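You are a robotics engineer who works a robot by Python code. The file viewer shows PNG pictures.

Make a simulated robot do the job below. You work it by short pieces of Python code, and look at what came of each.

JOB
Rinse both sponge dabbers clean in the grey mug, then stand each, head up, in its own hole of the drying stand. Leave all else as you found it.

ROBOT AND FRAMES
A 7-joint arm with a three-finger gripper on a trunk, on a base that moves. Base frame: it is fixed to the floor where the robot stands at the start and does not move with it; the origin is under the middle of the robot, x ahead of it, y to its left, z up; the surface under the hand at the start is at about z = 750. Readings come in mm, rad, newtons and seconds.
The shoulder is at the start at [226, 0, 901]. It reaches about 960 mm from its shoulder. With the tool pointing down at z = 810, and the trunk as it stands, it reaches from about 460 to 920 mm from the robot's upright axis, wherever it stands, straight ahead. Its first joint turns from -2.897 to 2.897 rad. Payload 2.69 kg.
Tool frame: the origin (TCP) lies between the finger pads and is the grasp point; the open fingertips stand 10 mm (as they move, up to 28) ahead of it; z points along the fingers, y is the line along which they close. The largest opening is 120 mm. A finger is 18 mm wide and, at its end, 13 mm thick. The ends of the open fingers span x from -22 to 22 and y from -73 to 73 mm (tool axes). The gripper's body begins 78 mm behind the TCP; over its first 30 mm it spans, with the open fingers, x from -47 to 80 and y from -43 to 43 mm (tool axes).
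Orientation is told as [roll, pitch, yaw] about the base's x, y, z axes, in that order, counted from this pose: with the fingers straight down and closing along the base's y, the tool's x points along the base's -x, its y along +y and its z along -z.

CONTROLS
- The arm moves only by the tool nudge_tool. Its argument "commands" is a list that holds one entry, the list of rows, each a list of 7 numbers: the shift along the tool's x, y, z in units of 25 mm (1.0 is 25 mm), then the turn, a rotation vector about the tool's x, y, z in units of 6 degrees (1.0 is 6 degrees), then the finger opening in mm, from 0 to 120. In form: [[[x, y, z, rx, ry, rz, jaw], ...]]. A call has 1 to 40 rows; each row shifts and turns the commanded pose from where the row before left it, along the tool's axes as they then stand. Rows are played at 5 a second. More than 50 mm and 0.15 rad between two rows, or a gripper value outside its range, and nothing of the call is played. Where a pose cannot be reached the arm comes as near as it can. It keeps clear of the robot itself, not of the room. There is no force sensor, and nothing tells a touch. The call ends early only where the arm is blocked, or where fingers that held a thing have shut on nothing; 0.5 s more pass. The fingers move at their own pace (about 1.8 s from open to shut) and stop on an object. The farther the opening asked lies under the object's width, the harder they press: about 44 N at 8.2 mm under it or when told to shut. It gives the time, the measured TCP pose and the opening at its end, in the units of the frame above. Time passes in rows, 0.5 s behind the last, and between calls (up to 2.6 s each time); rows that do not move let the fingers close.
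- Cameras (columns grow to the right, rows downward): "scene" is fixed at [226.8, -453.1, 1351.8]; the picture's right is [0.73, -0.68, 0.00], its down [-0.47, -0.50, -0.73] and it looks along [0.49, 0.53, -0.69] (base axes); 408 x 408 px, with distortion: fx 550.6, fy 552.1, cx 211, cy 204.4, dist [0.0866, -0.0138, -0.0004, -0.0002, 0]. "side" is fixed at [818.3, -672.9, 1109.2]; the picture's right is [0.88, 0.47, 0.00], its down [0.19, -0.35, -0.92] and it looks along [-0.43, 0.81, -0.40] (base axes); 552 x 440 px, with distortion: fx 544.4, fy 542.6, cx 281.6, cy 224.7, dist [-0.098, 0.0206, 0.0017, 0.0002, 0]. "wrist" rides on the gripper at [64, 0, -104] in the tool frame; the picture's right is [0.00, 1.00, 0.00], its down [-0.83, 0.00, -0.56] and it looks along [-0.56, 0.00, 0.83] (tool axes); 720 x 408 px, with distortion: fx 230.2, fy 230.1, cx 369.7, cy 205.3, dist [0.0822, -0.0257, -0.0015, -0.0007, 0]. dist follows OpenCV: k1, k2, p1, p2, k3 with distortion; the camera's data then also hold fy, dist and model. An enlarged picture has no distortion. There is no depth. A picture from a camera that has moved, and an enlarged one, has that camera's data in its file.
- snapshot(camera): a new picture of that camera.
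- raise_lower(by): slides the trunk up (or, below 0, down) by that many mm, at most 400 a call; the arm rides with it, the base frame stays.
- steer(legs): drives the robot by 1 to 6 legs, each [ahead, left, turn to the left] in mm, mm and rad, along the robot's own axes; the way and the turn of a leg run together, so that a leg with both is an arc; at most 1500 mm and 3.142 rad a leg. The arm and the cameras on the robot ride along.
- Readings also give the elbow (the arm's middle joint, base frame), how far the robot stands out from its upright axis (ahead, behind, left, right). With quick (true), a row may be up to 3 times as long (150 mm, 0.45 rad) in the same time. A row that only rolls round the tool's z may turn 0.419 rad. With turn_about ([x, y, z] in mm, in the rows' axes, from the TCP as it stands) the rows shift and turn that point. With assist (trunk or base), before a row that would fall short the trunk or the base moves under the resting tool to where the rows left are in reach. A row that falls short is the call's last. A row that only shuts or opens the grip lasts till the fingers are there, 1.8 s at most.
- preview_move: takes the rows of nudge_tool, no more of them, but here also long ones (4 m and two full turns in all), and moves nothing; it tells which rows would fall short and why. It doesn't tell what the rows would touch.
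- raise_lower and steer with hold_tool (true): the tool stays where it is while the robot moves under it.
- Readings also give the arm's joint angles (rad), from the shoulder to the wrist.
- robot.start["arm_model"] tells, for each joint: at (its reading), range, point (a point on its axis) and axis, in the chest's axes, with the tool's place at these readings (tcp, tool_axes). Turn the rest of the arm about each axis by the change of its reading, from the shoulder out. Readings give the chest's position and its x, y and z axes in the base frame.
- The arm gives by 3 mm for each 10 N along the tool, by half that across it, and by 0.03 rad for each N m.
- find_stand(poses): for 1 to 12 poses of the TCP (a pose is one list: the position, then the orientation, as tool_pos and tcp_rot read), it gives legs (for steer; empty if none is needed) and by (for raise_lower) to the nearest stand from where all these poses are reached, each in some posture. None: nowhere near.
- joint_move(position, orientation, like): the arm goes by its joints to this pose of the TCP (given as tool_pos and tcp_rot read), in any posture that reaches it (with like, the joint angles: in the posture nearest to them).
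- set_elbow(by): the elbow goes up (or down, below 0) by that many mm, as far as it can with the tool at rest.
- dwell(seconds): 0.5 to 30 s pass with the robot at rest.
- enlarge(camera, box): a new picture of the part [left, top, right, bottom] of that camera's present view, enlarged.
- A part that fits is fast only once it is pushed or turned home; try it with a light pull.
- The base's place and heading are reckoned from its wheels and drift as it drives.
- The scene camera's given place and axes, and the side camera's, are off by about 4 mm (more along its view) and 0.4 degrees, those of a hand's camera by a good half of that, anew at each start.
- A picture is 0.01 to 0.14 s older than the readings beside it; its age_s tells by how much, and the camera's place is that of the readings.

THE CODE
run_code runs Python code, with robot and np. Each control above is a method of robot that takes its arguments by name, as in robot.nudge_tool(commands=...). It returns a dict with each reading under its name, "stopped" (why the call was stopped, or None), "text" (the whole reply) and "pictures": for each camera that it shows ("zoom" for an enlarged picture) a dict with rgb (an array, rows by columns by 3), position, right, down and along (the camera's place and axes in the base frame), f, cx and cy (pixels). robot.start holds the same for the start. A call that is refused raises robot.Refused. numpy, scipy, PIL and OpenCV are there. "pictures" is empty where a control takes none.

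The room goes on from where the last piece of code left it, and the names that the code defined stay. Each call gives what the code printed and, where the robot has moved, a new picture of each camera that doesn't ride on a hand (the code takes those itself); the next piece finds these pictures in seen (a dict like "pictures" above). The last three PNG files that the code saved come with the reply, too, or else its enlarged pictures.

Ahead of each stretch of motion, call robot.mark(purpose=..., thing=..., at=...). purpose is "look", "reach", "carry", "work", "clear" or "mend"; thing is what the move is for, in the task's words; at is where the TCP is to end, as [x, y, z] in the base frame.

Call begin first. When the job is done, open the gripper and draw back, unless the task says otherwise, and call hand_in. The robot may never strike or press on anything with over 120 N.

Request:
begin()

```text
The code runs in /workdir/runs/start0.
t: 0.0
tool_pos: [563.8, -109.5, 914.9]
tcp_rot: [0.0, 0.0, 0.0]
finger_gap: 120.1
joint angles: [-0.805, 1.887, 1.037, 2.053, 1.023, 1.859, 1.726]
elbow: [478.1, 222.1, 1031.6]
trunk travel left (down, up): [-478.0, 135.0]
robot x, y, heading: [0.4, 0.7, -0.005]
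stands out: [611.0, 306.0, 306.0, 306.0]
chest position: [125.8, -0.2, 901.3]
chest axes: [[1.0, 0.0, 0.0], [0.0, 1.0, 0.0], [0.0, 0.0, 1.0]]
at 0 s; pictures: scene, side
```

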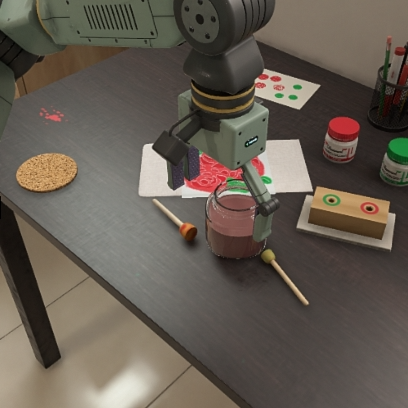

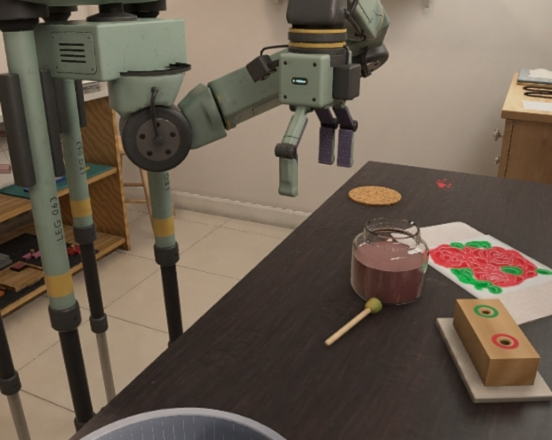

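```python
from PIL import Image
import json
def save(p,name,scale=1):
    im=Image.fromarray(p['rgb'])
    if scale!=1: im=im.resize((int(im.width*scale),int(im.height*scale)),Image.LANCZOS)
    im.save(name)
print(robot.start.keys())
print(robot.start['arm_model'])
P={}
for c in ['scene','side','wrist']:
    r=robot.snapshot(camera=c)
    p=r['pictures'][c]; P[c]=p
    print(c,{k:v for k,v in p.items() if k!='rgb'})
    save(p,c+'.png',2)
print(r['text'])
```

```text
dict_keys(['stopped', 'text', 't', 'tool_pos', 'tcp_rot', 'finger_gap', 'joint angles', 'elbow', 'trunk travel left (down, up)', 'robot x, y, heading', 'stands out', 'chest position', 'chest axes', 'pictures', 'arm_model'])
{'at': [-0.80512, 1.8867, 1.03707, 2.05181, 1.02329, 1.85947, 1.72613], 'range': [[-2.86234, 2.86234], [-1.15192, 2.16421], [-2.56563, 2.56563], [0.03491, 2.56563], [-2.86234, 2.86234], [-2.00713, 2.00713], [-3.00197, 3.00197]], 'point': [[100.0, 0.0, 100.0], [100.0, 0.0, 0.0], [171.1, 74.0, 33.6], [355.2, 221.6, 128.9], [401.2, 122.3, 179.4], [437.5, -109.5, 249.1], [437.5, -109.5, 179.1]], 'axis': [[0.0, 0.0, -1.0], [0.7209, -0.693, 0.0], [0.6587, 0.6852, 0.3107], [0.5522, -0.1598, -0.8183], [0.1482, -0.947, 0.2849], [0.988, 0.1547, 0.0003], [0.0003, -0.0002, -1.0]], 'slides': [False, False, False, False, False, False, False], 'tcp': [437.6, -109.5, 13.7], 'tool_axes': [[-1.0, 0.0001, -0.0003], [0.0001, 1.0, -0.0002], [0.0003, -0.0002, -1.0]]}
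scene {'position': array([ 226.8, -453.1, 1351.8]), 'right': array([ 0.7329, -0.6803,  0.    ]), 'down': array([-0.4671, -0.5032, -0.727 ]), 'along': array([ 0.4946,  0.5328, -0.6866]), 'f': 550.6, 'cx': 211.0, 'cy': 204.4, 'fy': 552.1, 'dist': array([ 0.0866, -0.0138, -0.0004, -0.0002,  0.    ]), 'model': 'radial', 'age_s': 0.032}
side {'position': array([ 818.3, -672.9, 1109.2]), 'right': array([0.884 , 0.4676, 0.    ]), 'down': array([ 0.1856, -0.3509, -0.9178]), 'along': array([-0.4292,  0.8113, -0.397 ]), 'f': 544.4, 'cx': 281.6, 'cy': 224.7, 'fy': 542.6, 'dist': array([-0.098 ,  0.0206,  0.0017,  0.0002,  0.    ]), 'model': 'radial', 'age_s': 0.018}
wrist {'position': array([ 501. , -110.8, 1017.3]), 'right': array([-0.0041,  1.    ,  0.0019]), 'down': array([0.8309, 0.0023, 0.5565]), 'along': array([ 0.5565,  0.0039, -0.8309]), 'f': 230.2, 'cx': 369.7, 'cy': 205.3, 'fy': 230.1, 'dist': array([ 0.0822, -0.0257, -0.0015, -0.0007,  0.    ]), 'model': 'radial', 'age_s': 0.043}
taken
at 0 s; pictures: scene.png, side.png, wrist.png
```

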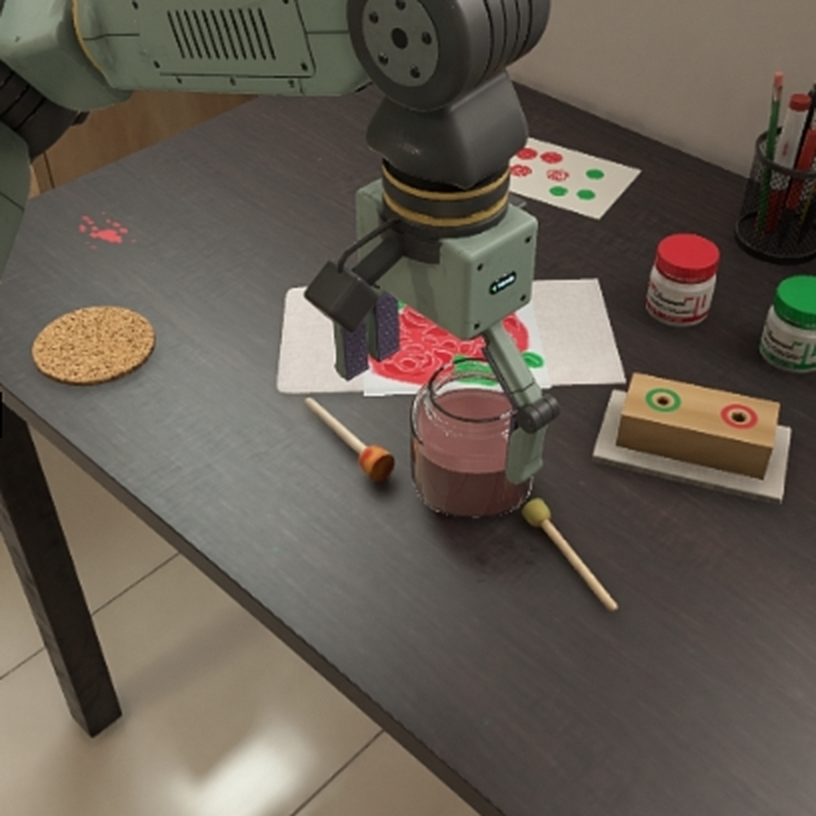

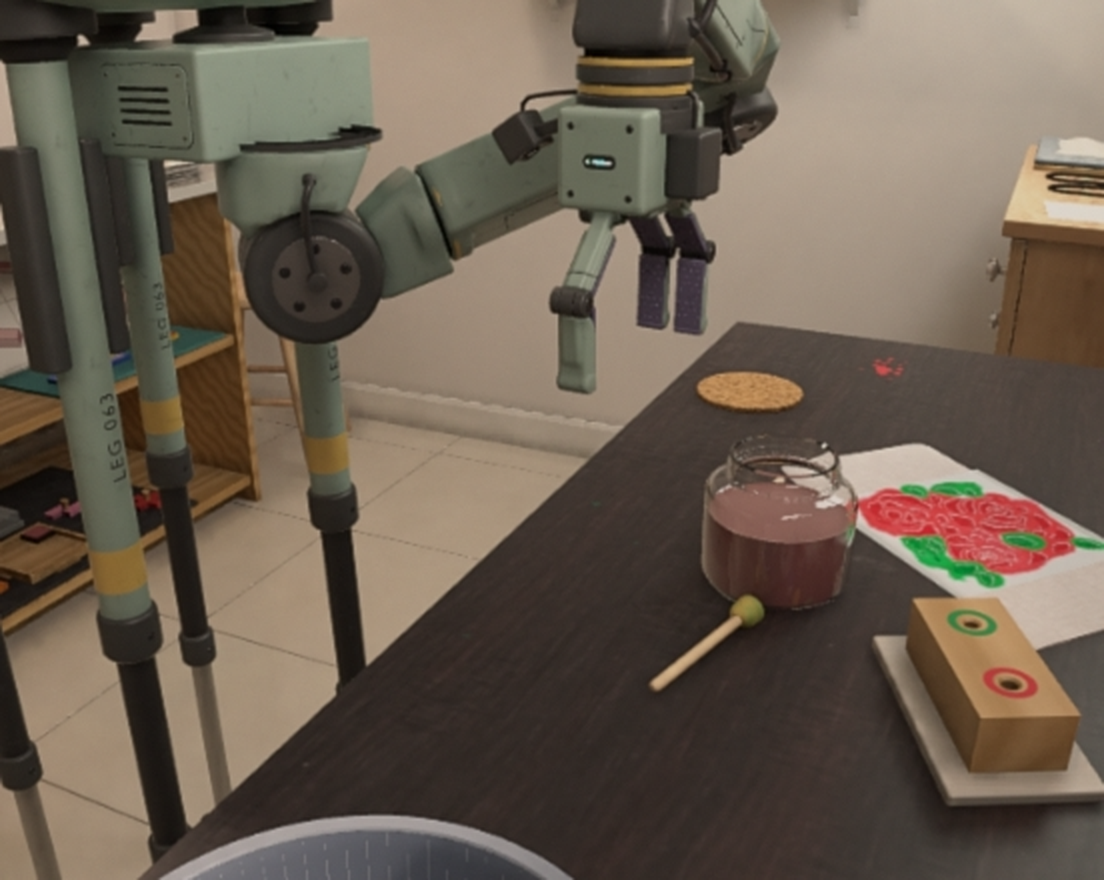

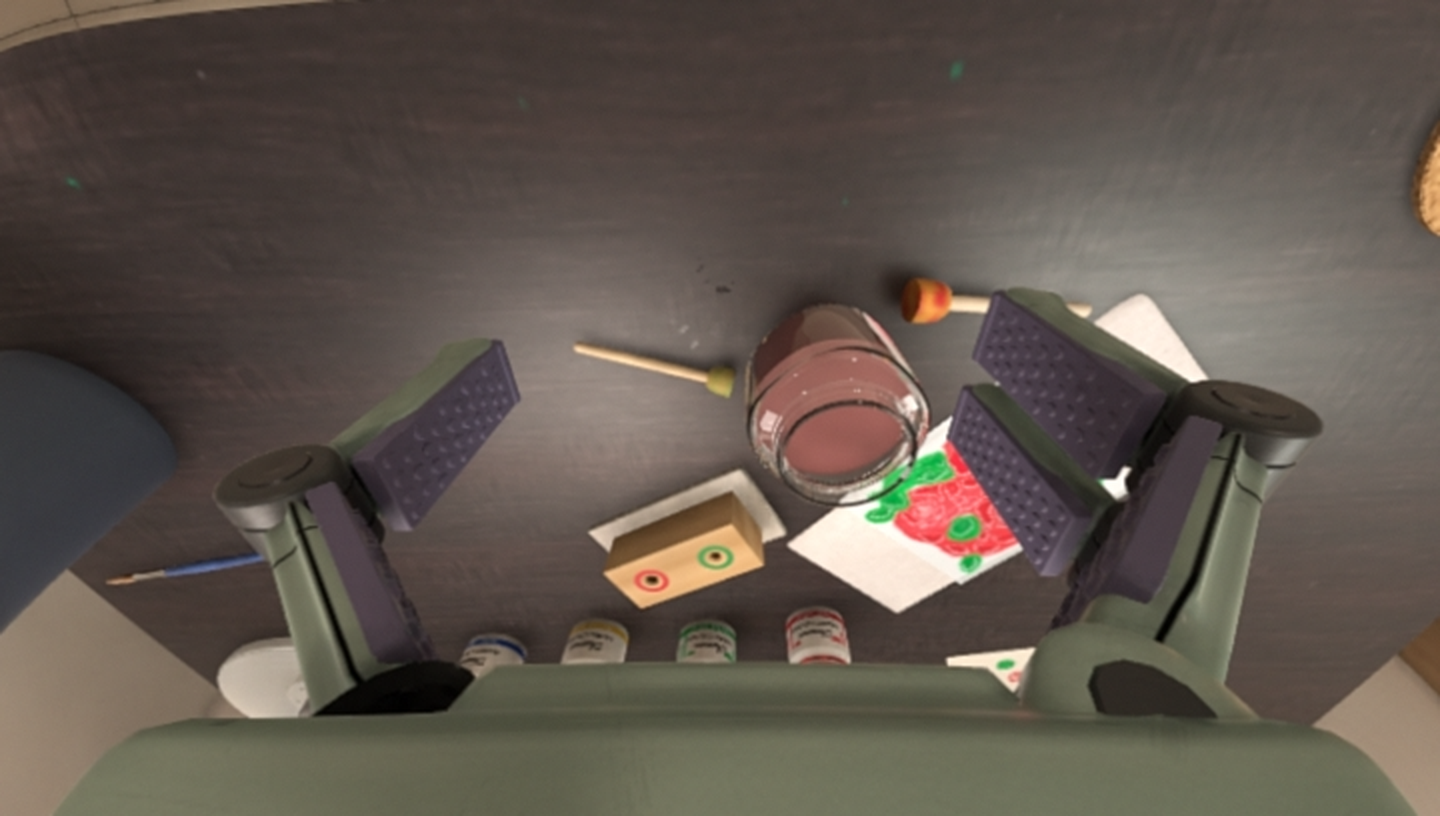

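```python
def zoom(cam,box,name):
    r=robot.enlarge(camera=cam,box=box)
    p=r['pictures']['zoom']
    save(p,name)
    return p
z1=zoom('side',[40,340,320,440],'z1.png')
print({k:v for k,v in z1.items() if k!='rgb'}, z1['rgb'].shape)
z2=zoom('wrist',[0,140,240,400],'z2.png')
z3=zoom('scene',[230,0,408,180],'z3.png')
```

```text
{'position': array([ 818.3, -672.9, 1109.2]), 'right': array([0.884 , 0.4676, 0.    ]), 'down': array([ 0.1856, -0.3509, -0.9178]), 'along': array([-0.4292,  0.8113, -0.397 ]), 'f': 1040.6, 'cx': 477.4, 'cy': -11.7, 'age_s': 0.018} (443, 552, 3)
at 0 s; pictures: z1.png, z2.png, z3.png
```

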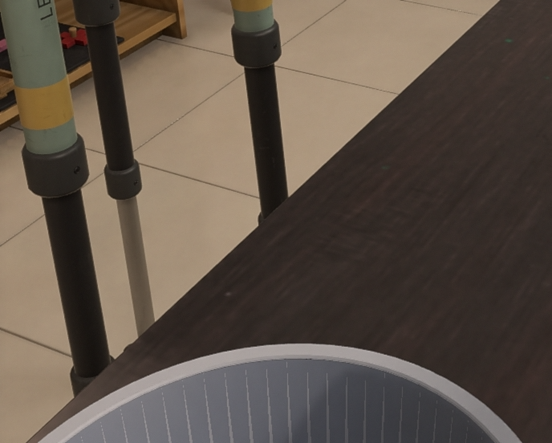

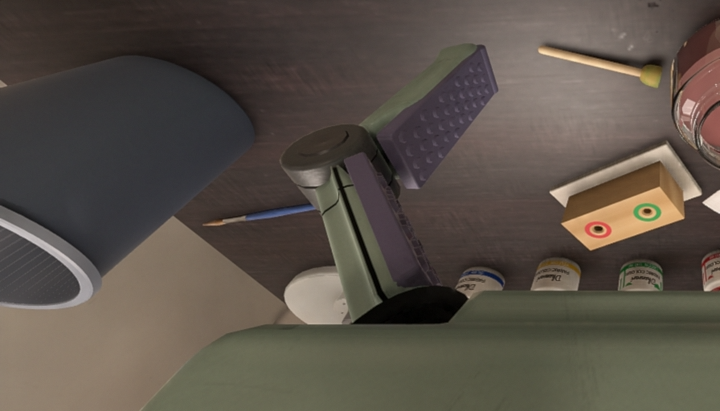

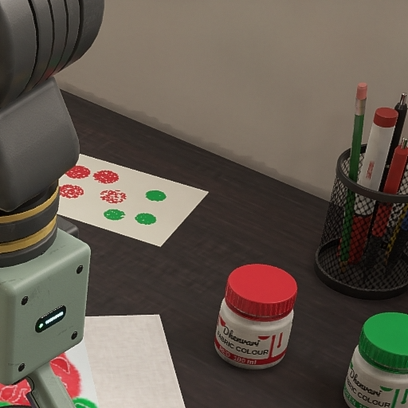

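```python
Z={}
for nm,cam,box in [('a','side',[0,420,440,440]),('b','wrist',[0,120,30,408]),('c','scene',[390,100,408,408])]:
    try:
        Z[nm]=zoom(cam,box,'z'+nm+'.png'); print({k:v for k,v in Z[nm].items() if k!='rgb'}, Z[nm]['rgb'].shape)
        save(Z[nm],'z'+nm+'.png',2)
    except Exception as e: print(e)
```

```text
{'position': array([ 818.3, -672.9, 1109.2]), 'right': array([0.884 , 0.4676, 0.    ]), 'down': array([ 0.1856, -0.3509, -0.9178]), 'along': array([-0.4292,  0.8113, -0.397 ]), 'f': 660.2, 'cx': 355.5, 'cy': 154.4, 'age_s': 0.018} (443, 552, 3)
{'position': array([ 501. , -110.8, 1017.3]), 'right': array([-0.0041,  1.    ,  0.0019]), 'down': array([0.8309, 0.0023, 0.5565]), 'along': array([ 0.5565,  0.0039, -0.8309]), 'f': 320.4, 'cx': 594.3, 'cy': 111.9, 'age_s': 0.043} (411, 720, 3)
{'position': array([ 226.8, -453.1, 1351.8]), 'right': array([ 0.7329, -0.6803,  0.    ]), 'down': array([-0.4671, -0.5032, -0.727 ]), 'along': array([ 0.4946,  0.5328, -0.6866]), 'f': 743.3, 'cx': 126.5, 'cy': 138.8, 'age_s': 0.032} (408, 408, 3)
at 0 s; pictures: za.png, zb.png, zc.png
```

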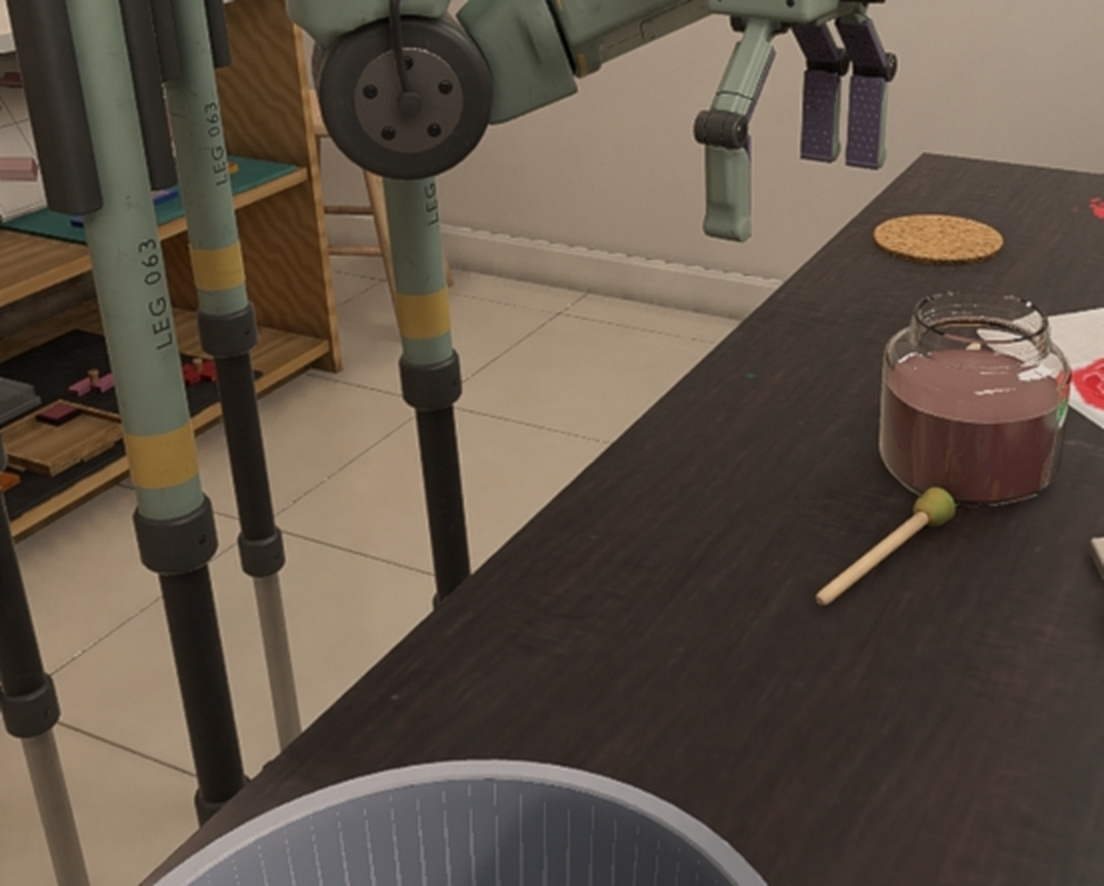

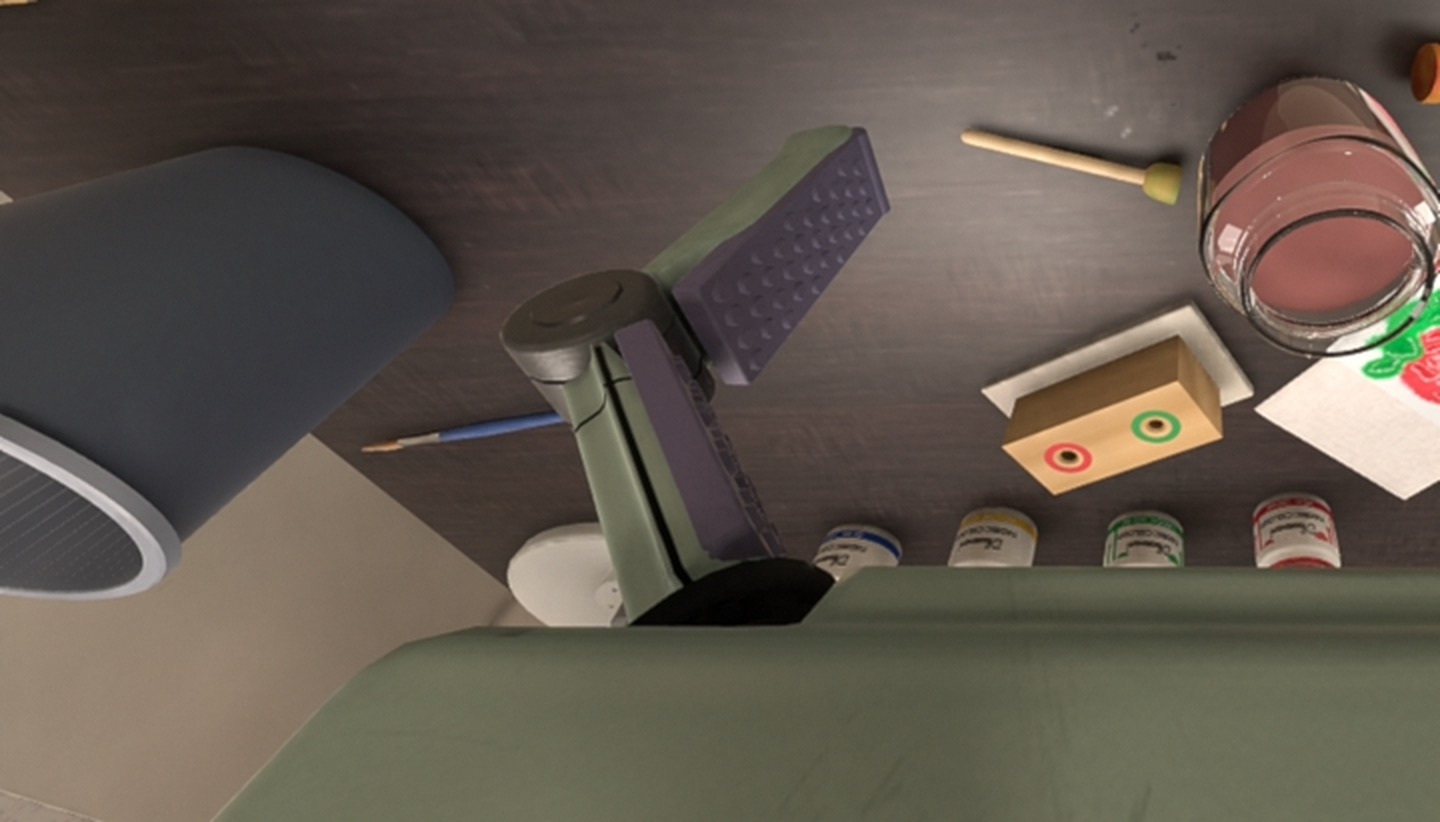

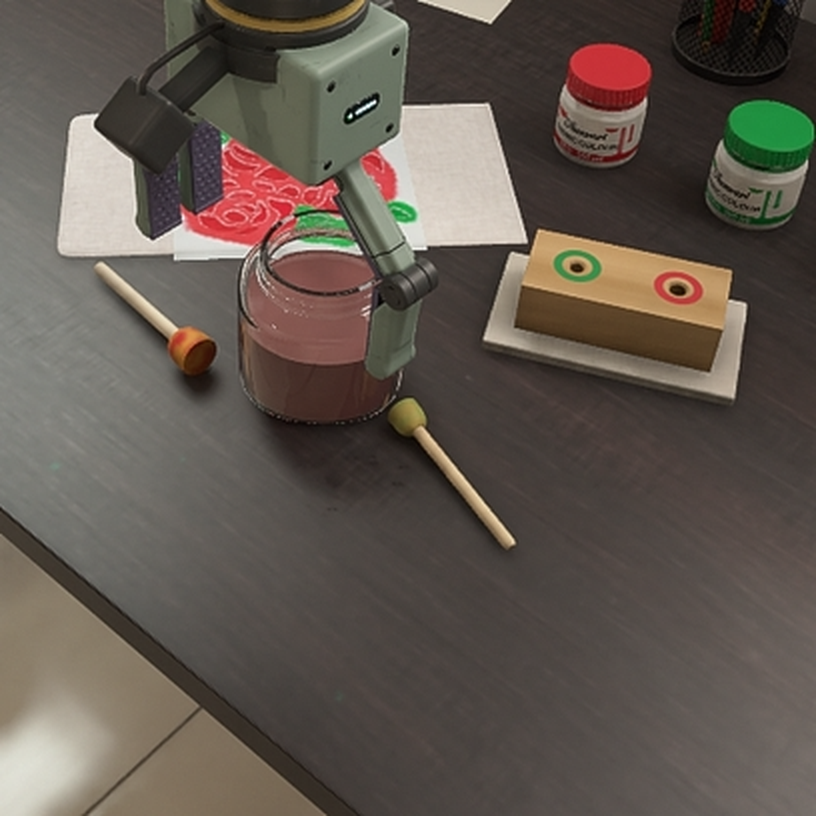

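```python
import cv2
from scipy.spatial.transform import Rotation as Rot
from scipy.optimize import least_squares
np.set_printoptions(precision=3,suppress=True,linewidth=150)
def Kof(p): return np.array([[p['f'],0,p['cx']],[0,p.get('fy',p['f']),p['cy']],[0,0,1.]])
def ray(p,u,v):
    d=p.get('dist',None)
    if d is not None:
        x,y=cv2.undistortPointsIter(np.array([[[u,v]]],float),Kof(p),np.array(d,float),None,None,(3,100,1e-9))[0,0]
    else: x,y=(u-p['cx'])/p['f'],(v-p['cy'])/p['f']
    D=np.array(p['along'])+x*np.array(p['right'])+y*np.array(p['down'])
    return np.array(p['position'],float),D/np.linalg.norm(D)
def onz(p,u,v,z):
    o,d=ray(p,u,v); return o+d*(z-o[2])/d[2]
def proj(p,X):
    X=np.atleast_2d(X)-p['position']
    C=np.stack([X@p['right'],X@p['down'],X@p['along']],1)
    d=p.get('dist',np.zeros(5))
    return cv2.projectPoints(C,np.zeros(3),np.zeros(3),Kof(p),np.array(d,float))[0][:,0]
def tri(*rays):
    A=np.zeros((3,3));b=np.zeros(3)
    for o,d in rays:
        M=np.eye(3)-np.outer(d,d);A+=M;b+=M@o
    X=np.linalg.solve(A,b)
    return X,[round(float(np.linalg.norm(np.cross(X-o,d))),1) for o,d in rays]
Z['sg']=zoom('scene',[250,240,320,310],'z1.png');save(Z['sg'],'z1.png',2)
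Z['sr']=zoom('scene',[140,185,210,255],'z2.png');save(Z['sr'],'z2.png',2)
Z['ss']=zoom('scene',[295,160,400,265],'z3.png');save(Z['ss'],'z3.png',2)
```

```text
at 0 s; pictures: z1.png, z2.png, z3.png
```

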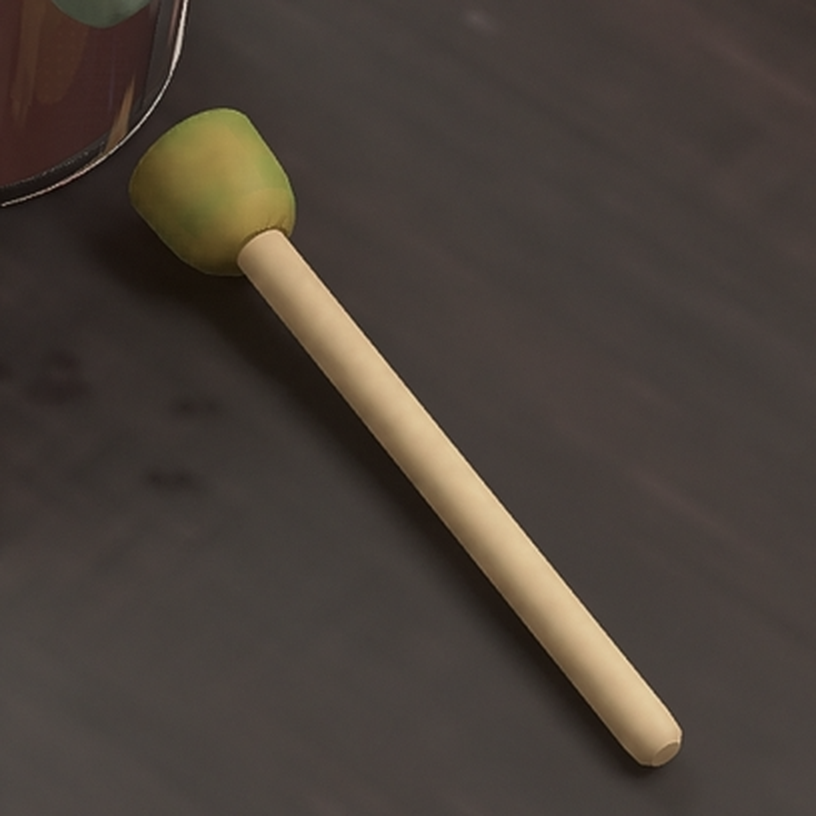

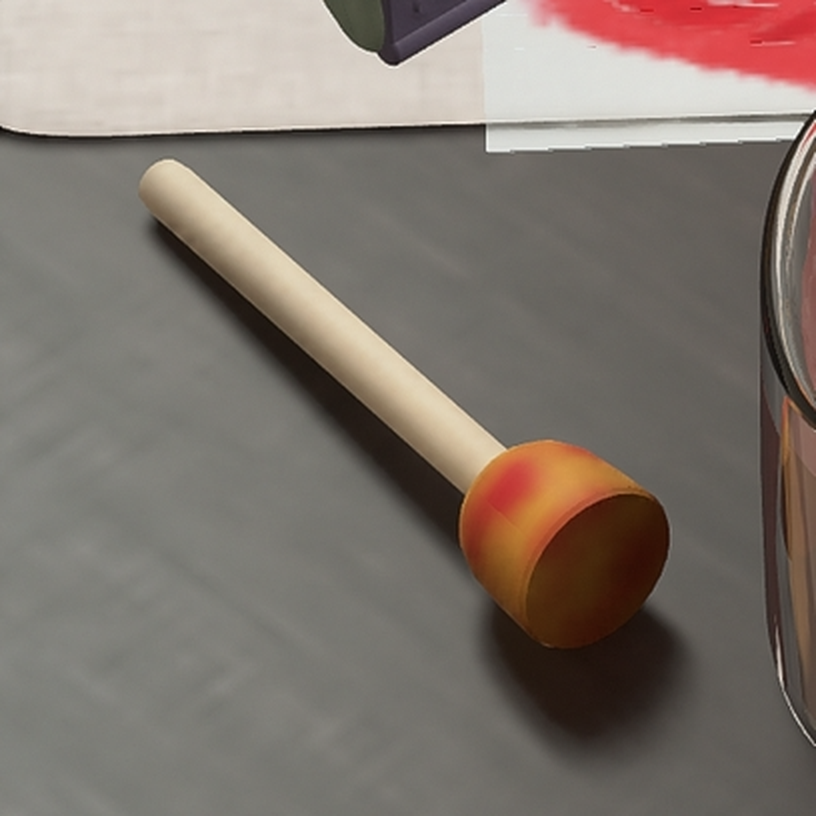

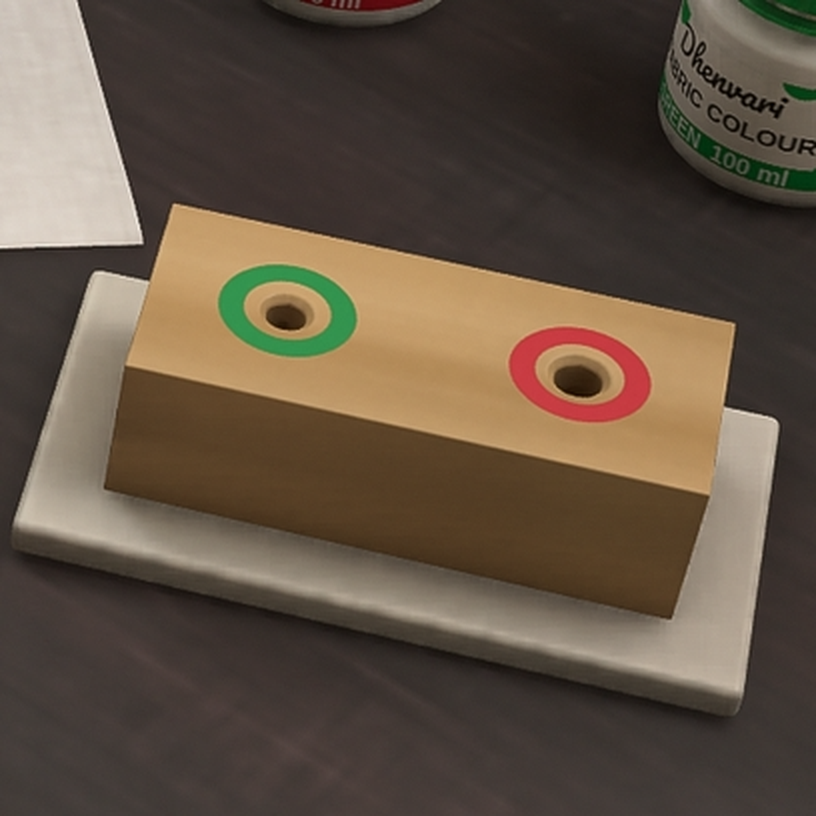

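```python
Z['dg']=zoom('side',[308,285,400,358],'z1.png');save(Z['dg'],'z1.png',2)
Z['ds']=zoom('side',[425,290,552,405],'z2.png');save(Z['ds'],'z2.png',2)
Z['dh']=zoom('side',[220,30,400,210],'z3.png');save(Z['dh'],'z3.png',2)
```

```text
at 0 s; pictures: z1.png, z2.png, z3.png
```

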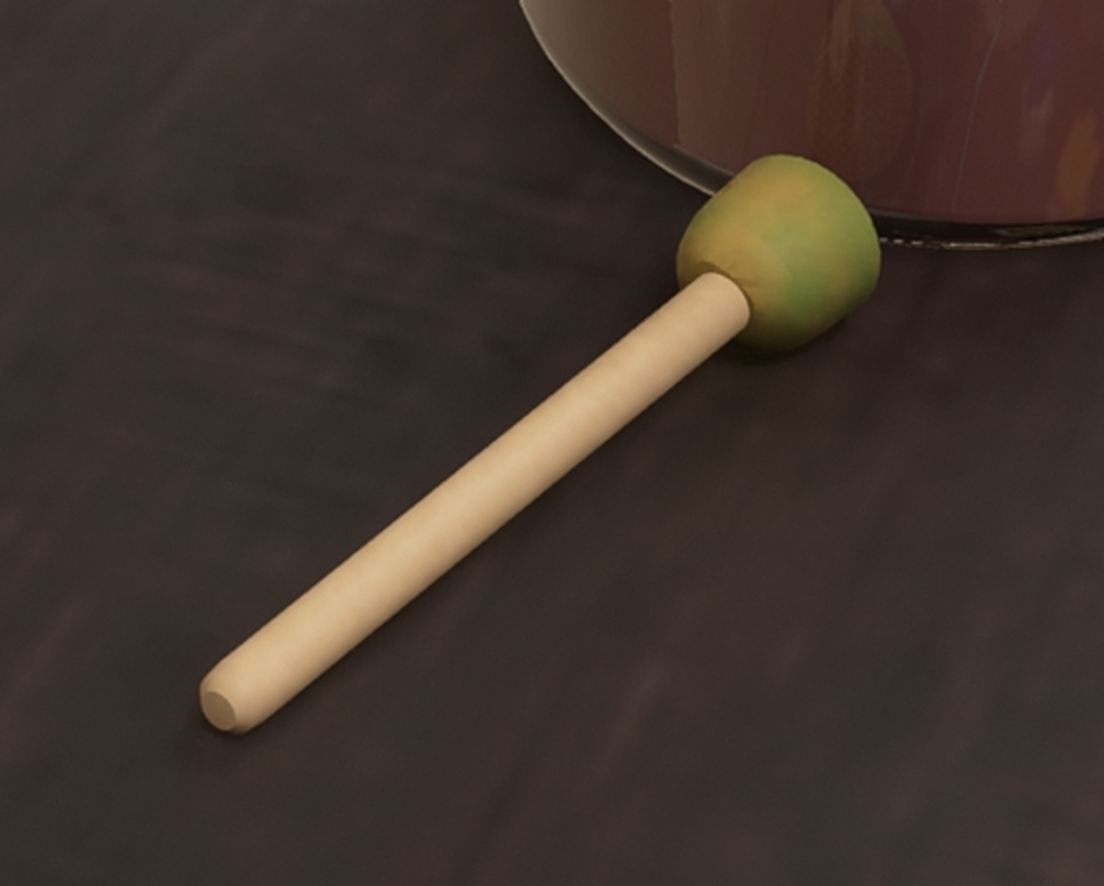

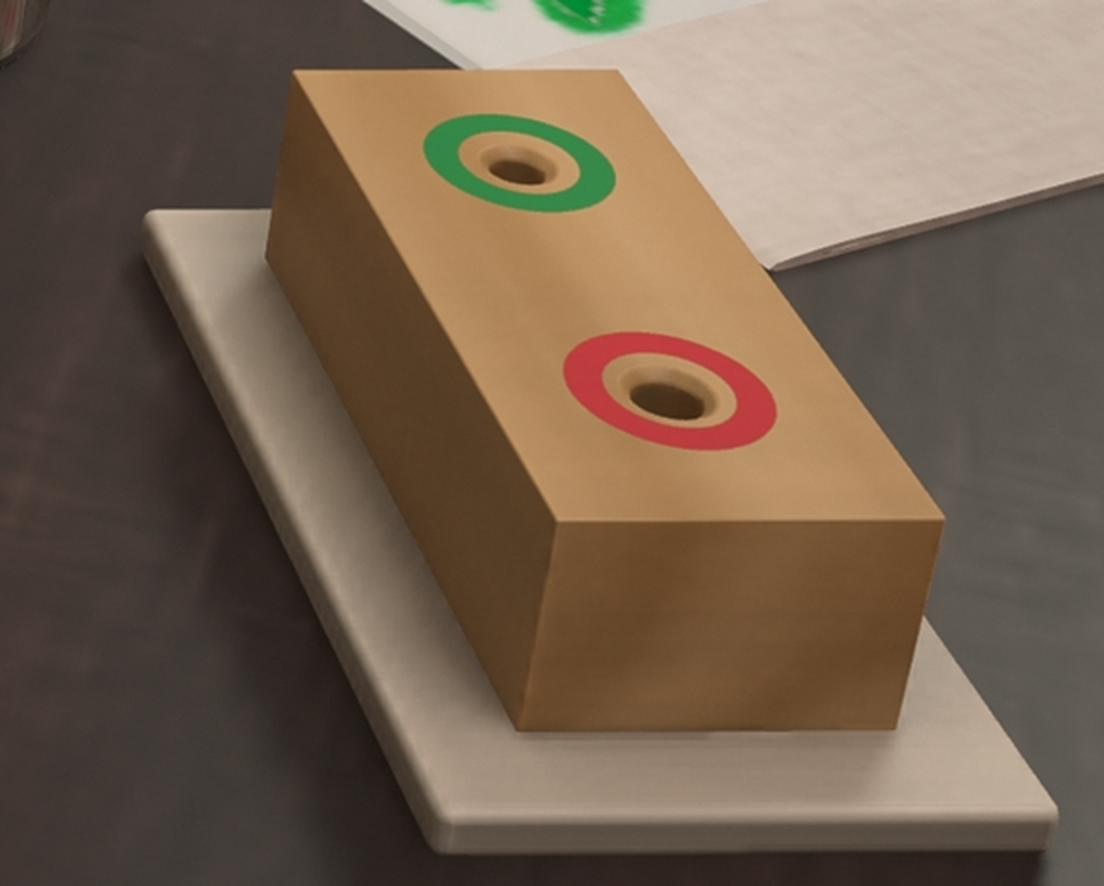

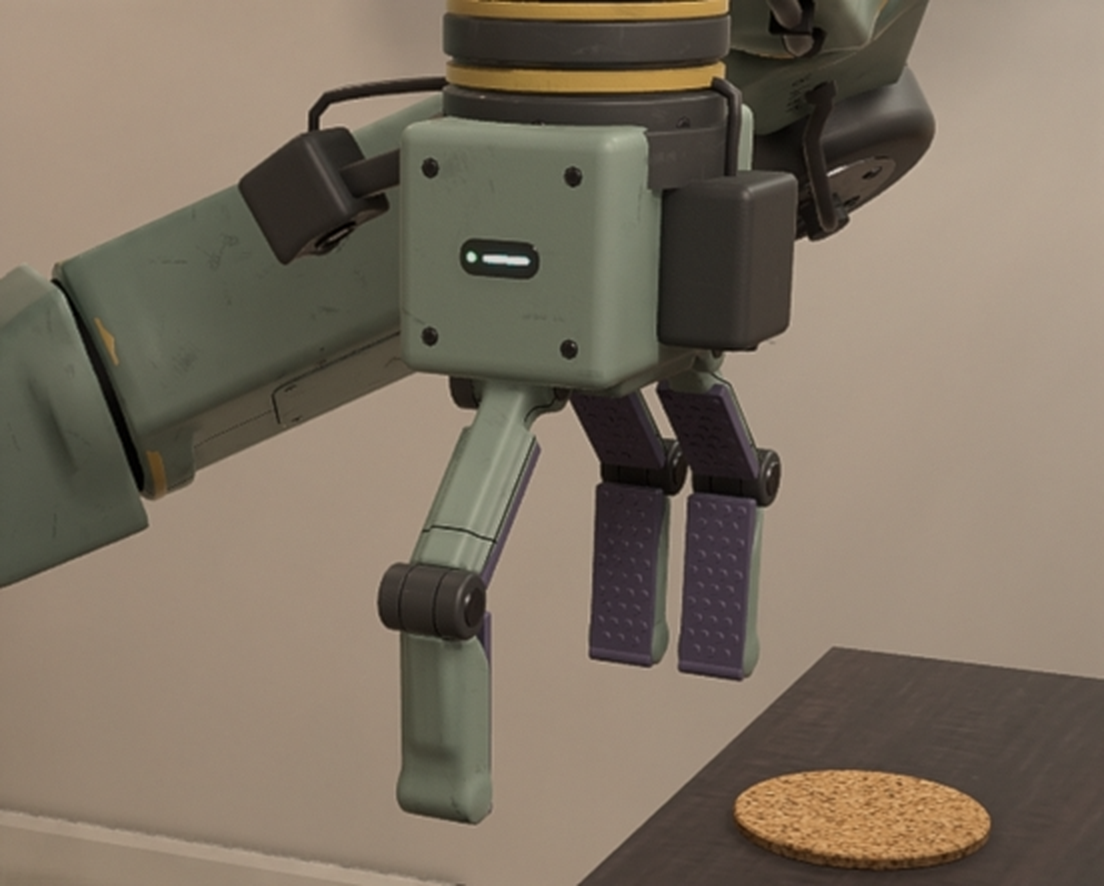

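```python
Z['wg']=zoom('wrist',[270,150,390,218],'z1.png');save(Z['wg'],'z1.png',2)
Z['wr']=zoom('wrist',[436,118,556,186],'z2.png');save(Z['wr'],'z2.png',2)
Z['ws']=zoom('wrist',[275,230,415,310],'z3.png');save(Z['ws'],'z3.png',2)
```

```text
at 0 s; pictures: z1.png, z2.png, z3.png
```

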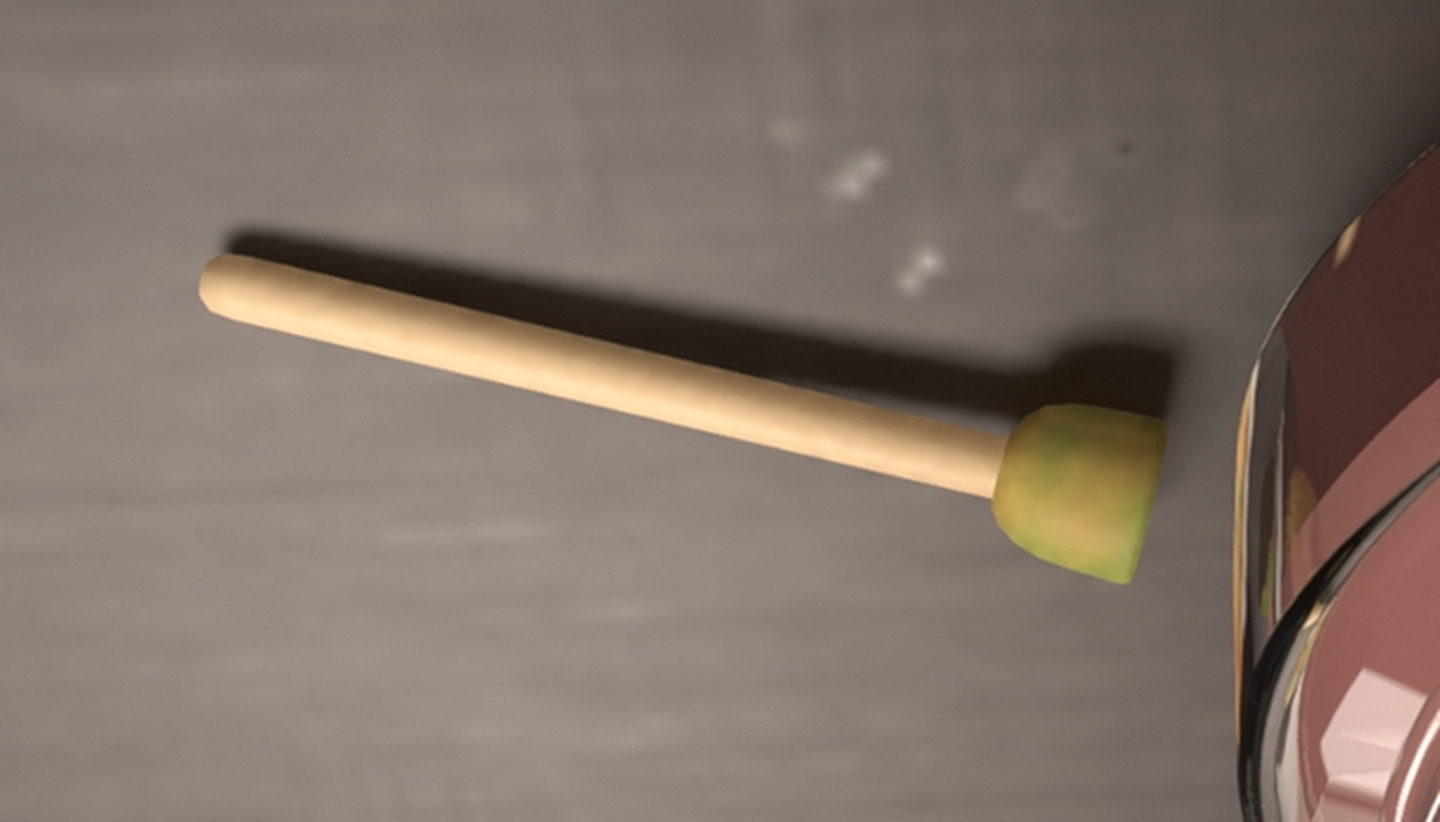

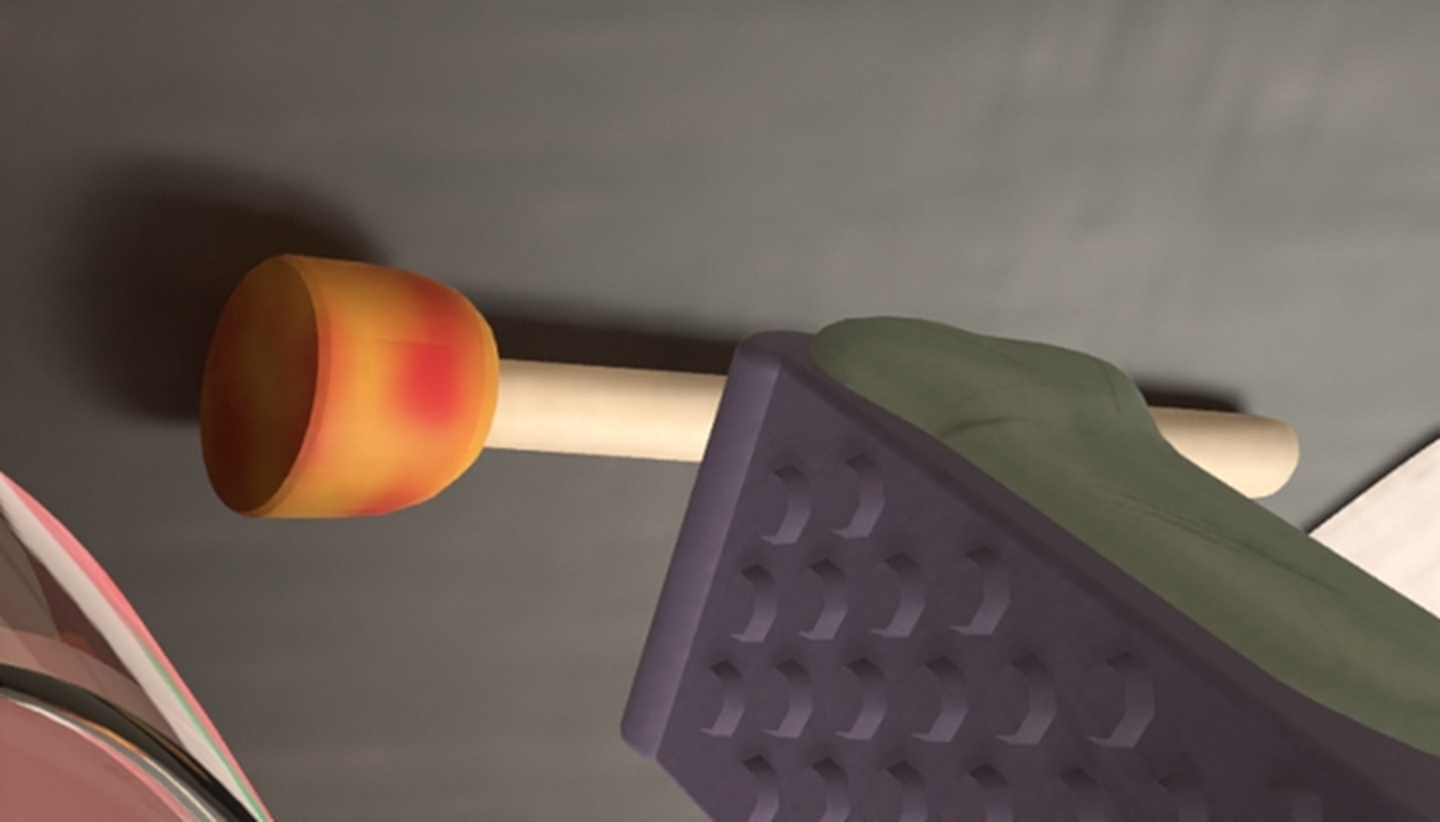

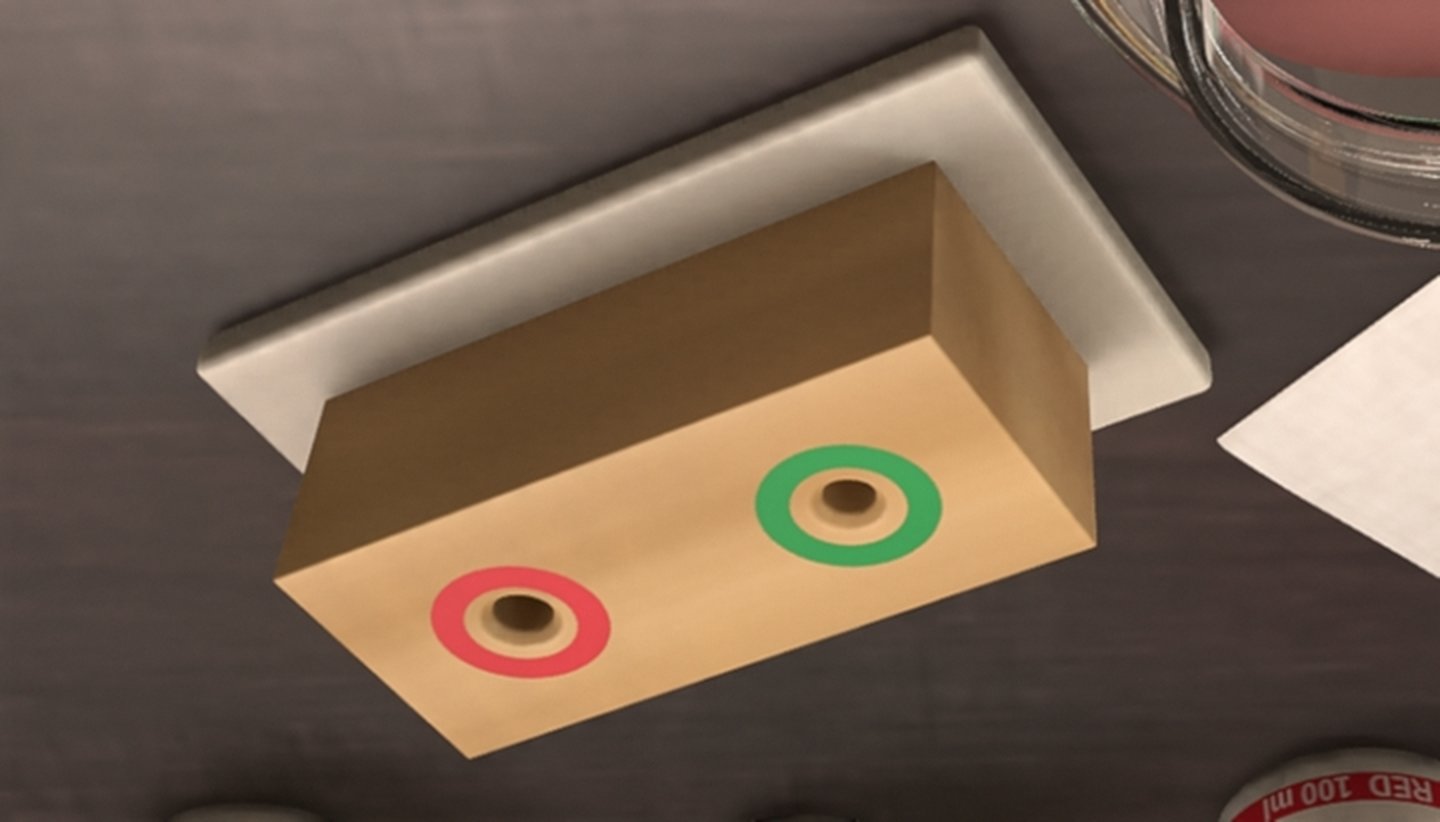

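```python
def r2(k,U,V,s=2):
    p=Z[k] if isinstance(k,str) else k
    return ray(p,(U+.5)/s-.5,(V+.5)/s-.5)
obs={
'holeG':[('ss',287.5,310.5),('ds',519.5,162.5),('ws',848.5,505.5)],
'holeR':[('ss',580,374),('ds',670,390.5),('ws',520.5,622)],
'c1':[('ss',126,366),('ds',294,70),('ws',931,335)],
'c2':[('ss',174,204),('ds',619,70),('ws',1097,546)],
'c3':[('ss',736,323),('ds',944,519),('ws',470,759)],
'c4':[('ss',709,494),('ds',556,520),('ws',274,580)],
'b1':[('ss',105,488),('ds',266,259),('ws',934,161)],
'b4':[('ss',671,619),('ds',519,731),('ws',327,401)],
'gtip':[('sg',665,753),('dg',218,711),('wg',200,283)],
'gneck':[('sg',263,251),('dg',720,302),('wg',998,467)],
'rtip':[('sr',160,182),('wr',1280,459)],
'rface':[('sr',597,570),('wr',260,387)],
}
for k,o in obs.items():
    print(k,*tri(*[r2(*a) for a in o]))
print('gface',onz(Z['wg'],1150/2,500/2,759))
```

```text
holeG [ 780.49  -127.302  788.289] [6.5, 2.2, 4.5]
holeR [ 806.954 -176.85   788.599] [6.5, 2.3, 4.4]
c1 [ 745.999 -115.387  787.558] [6.5, 2.2, 4.4]
c2 [789.84  -91.518 787.535] [6.9, 2.0, 4.9]
c3 [ 841.486 -188.579  788.186] [6.6, 2.0, 4.7]
c4 [ 797.677 -212.272  788.28 ] [6.3, 2.1, 4.3]
b1 [ 746.293 -115.251  753.439] [6.1, 1.9, 4.3]
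b4 [ 798.056 -212.101  754.18 ] [6.4, 2.3, 4.3]
gtip [ 628.379 -213.011  749.418] [5.0, 2.5, 3.2]
gneck [ 648.201 -130.9    752.878] [5.3, 2.6, 3.1]
rtip [627.948 129.141 702.816] [3.4, 3.4]
rface [607.101   0.129 731.227] [1.1, 1.1]
gface [ 652.363 -114.29   759.   ]
at 0 s; pictures: none, as the robot has not moved
```

```python
print({k:v for k,v in robot.start.items() if k not in('pictures','text','arm_model')})
rimS=[(160,880),(220,836),(300,796),(400,768),(490,760),(580,770),(660,799),(720,838),(764,882)]
rimW=[(0,435),(60,463),(110,495),(150,533),(166,565),(155,587),(110,598),(50,598),(0,594)]
baseW=[(230,147),(290,156),(350,181),(400,214),(440,255),(455,288)]
def res(x):
    cx,cy,z,r=x;o=[]
    for k,L in(('a',rimS),('b',rimW)):
        for U,V in L:
            O,d=r2(k,U,V);X=O+d*(z-O[2])/d[2];o.append(np.hypot(X[0]-cx,X[1]-cy)-r)
    return o
s=least_squares(res,[680,-550,900,80]);print(s.x,s.fun)
B=[]
for U,V in baseW:
    O,d=r2('b',U,V);B.append(O+d*(750-O[2])/d[2])
B=np.array(B);print(B)
s2=least_squares(lambda x:np.hypot(B[:,0]-x[0],B[:,1]-x[1])-x[2],[680,-550,70]);print(s2.x,s2.fun)
```

```text
{'stopped': None, 't': 0.0, 'tool_pos': [563.8, -109.5, 914.9], 'tcp_rot': [0.0, 0.0, 0.0], 'finger_gap': 120.1, 'joint angles': [-0.805, 1.887, 1.037, 2.053, 1.023, 1.859, 1.726], 'elbow': [478.1, 222.1, 1031.6], 'trunk travel left (down, up)': [-478.0, 135.0], 'robot x, y, heading': [0.4, 0.7, -0.005], 'stands out': [611.0, 306.0, 306.0, 306.0], 'chest position': [125.8, -0.2, 901.3], 'chest axes': [[1.0, 0.0, 0.0], [0.0, 1.0, 0.0], [0.0, 0.0, 1.0]]}
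[ 692.661 -549.233  887.952   75.567] [-0.777  0.006  0.272  0.04   0.071  0.193  0.012 -0.116 -0.151 -0.246  1.186  0.504 -0.958 -0.68   0.269 -0.2   -0.349  0.924]
[[ 638.201 -553.82   750.   ]
 [ 642.808 -529.746  750.   ]
 [ 656.202 -511.512  750.   ]
 [ 674.99  -500.416  750.   ]
 [ 700.234 -496.937  750.   ]
 [ 722.26  -503.101  750.   ]]
[ 695.095 -553.629   57.147] [-0.252  0.337  0.181 -0.263 -0.222  0.22 ]
at 0 s; pictures: none, as the robot has not moved
```

```python
Z['m1']=zoom('wrist',[0,200,10,408],'z1.png');save(Z['m1'],'z1.png',2);print({k:Z['m1'][k] for k in('f','cx','cy')})
Z['m2']=zoom('wrist',[0,0,10,250],'z2.png');save(Z['m2'],'z2.png',2);print({k:Z['m2'][k] for k in('f','cx','cy')})
Z['sh']=zoom('scene',[140,70,320,270],'z3.png');save(Z['sh'],'z3.png',2)
def wallhit(O,d):
    for t in np.arange(200,800,.5):
        X=O+t*d
        if X[2]<888 and np.hypot(X[0]-692.7,X[1]+549.2)>70-(888-X[2])*0.1: return X
print(wallhit(*r2('a',490,885)),wallhit(*r2('b',0,452)))
```

```text
{'f': 431.6, 'cx': 800.6, 'cy': 7.9}
{'f': 374.5, 'cx': 694.7, 'cy': 340.9}
[ 661.514 -489.815  857.505] [ 729.938 -603.9    847.684]
at 0 s; pictures: z1.png, z2.png, z3.png
```

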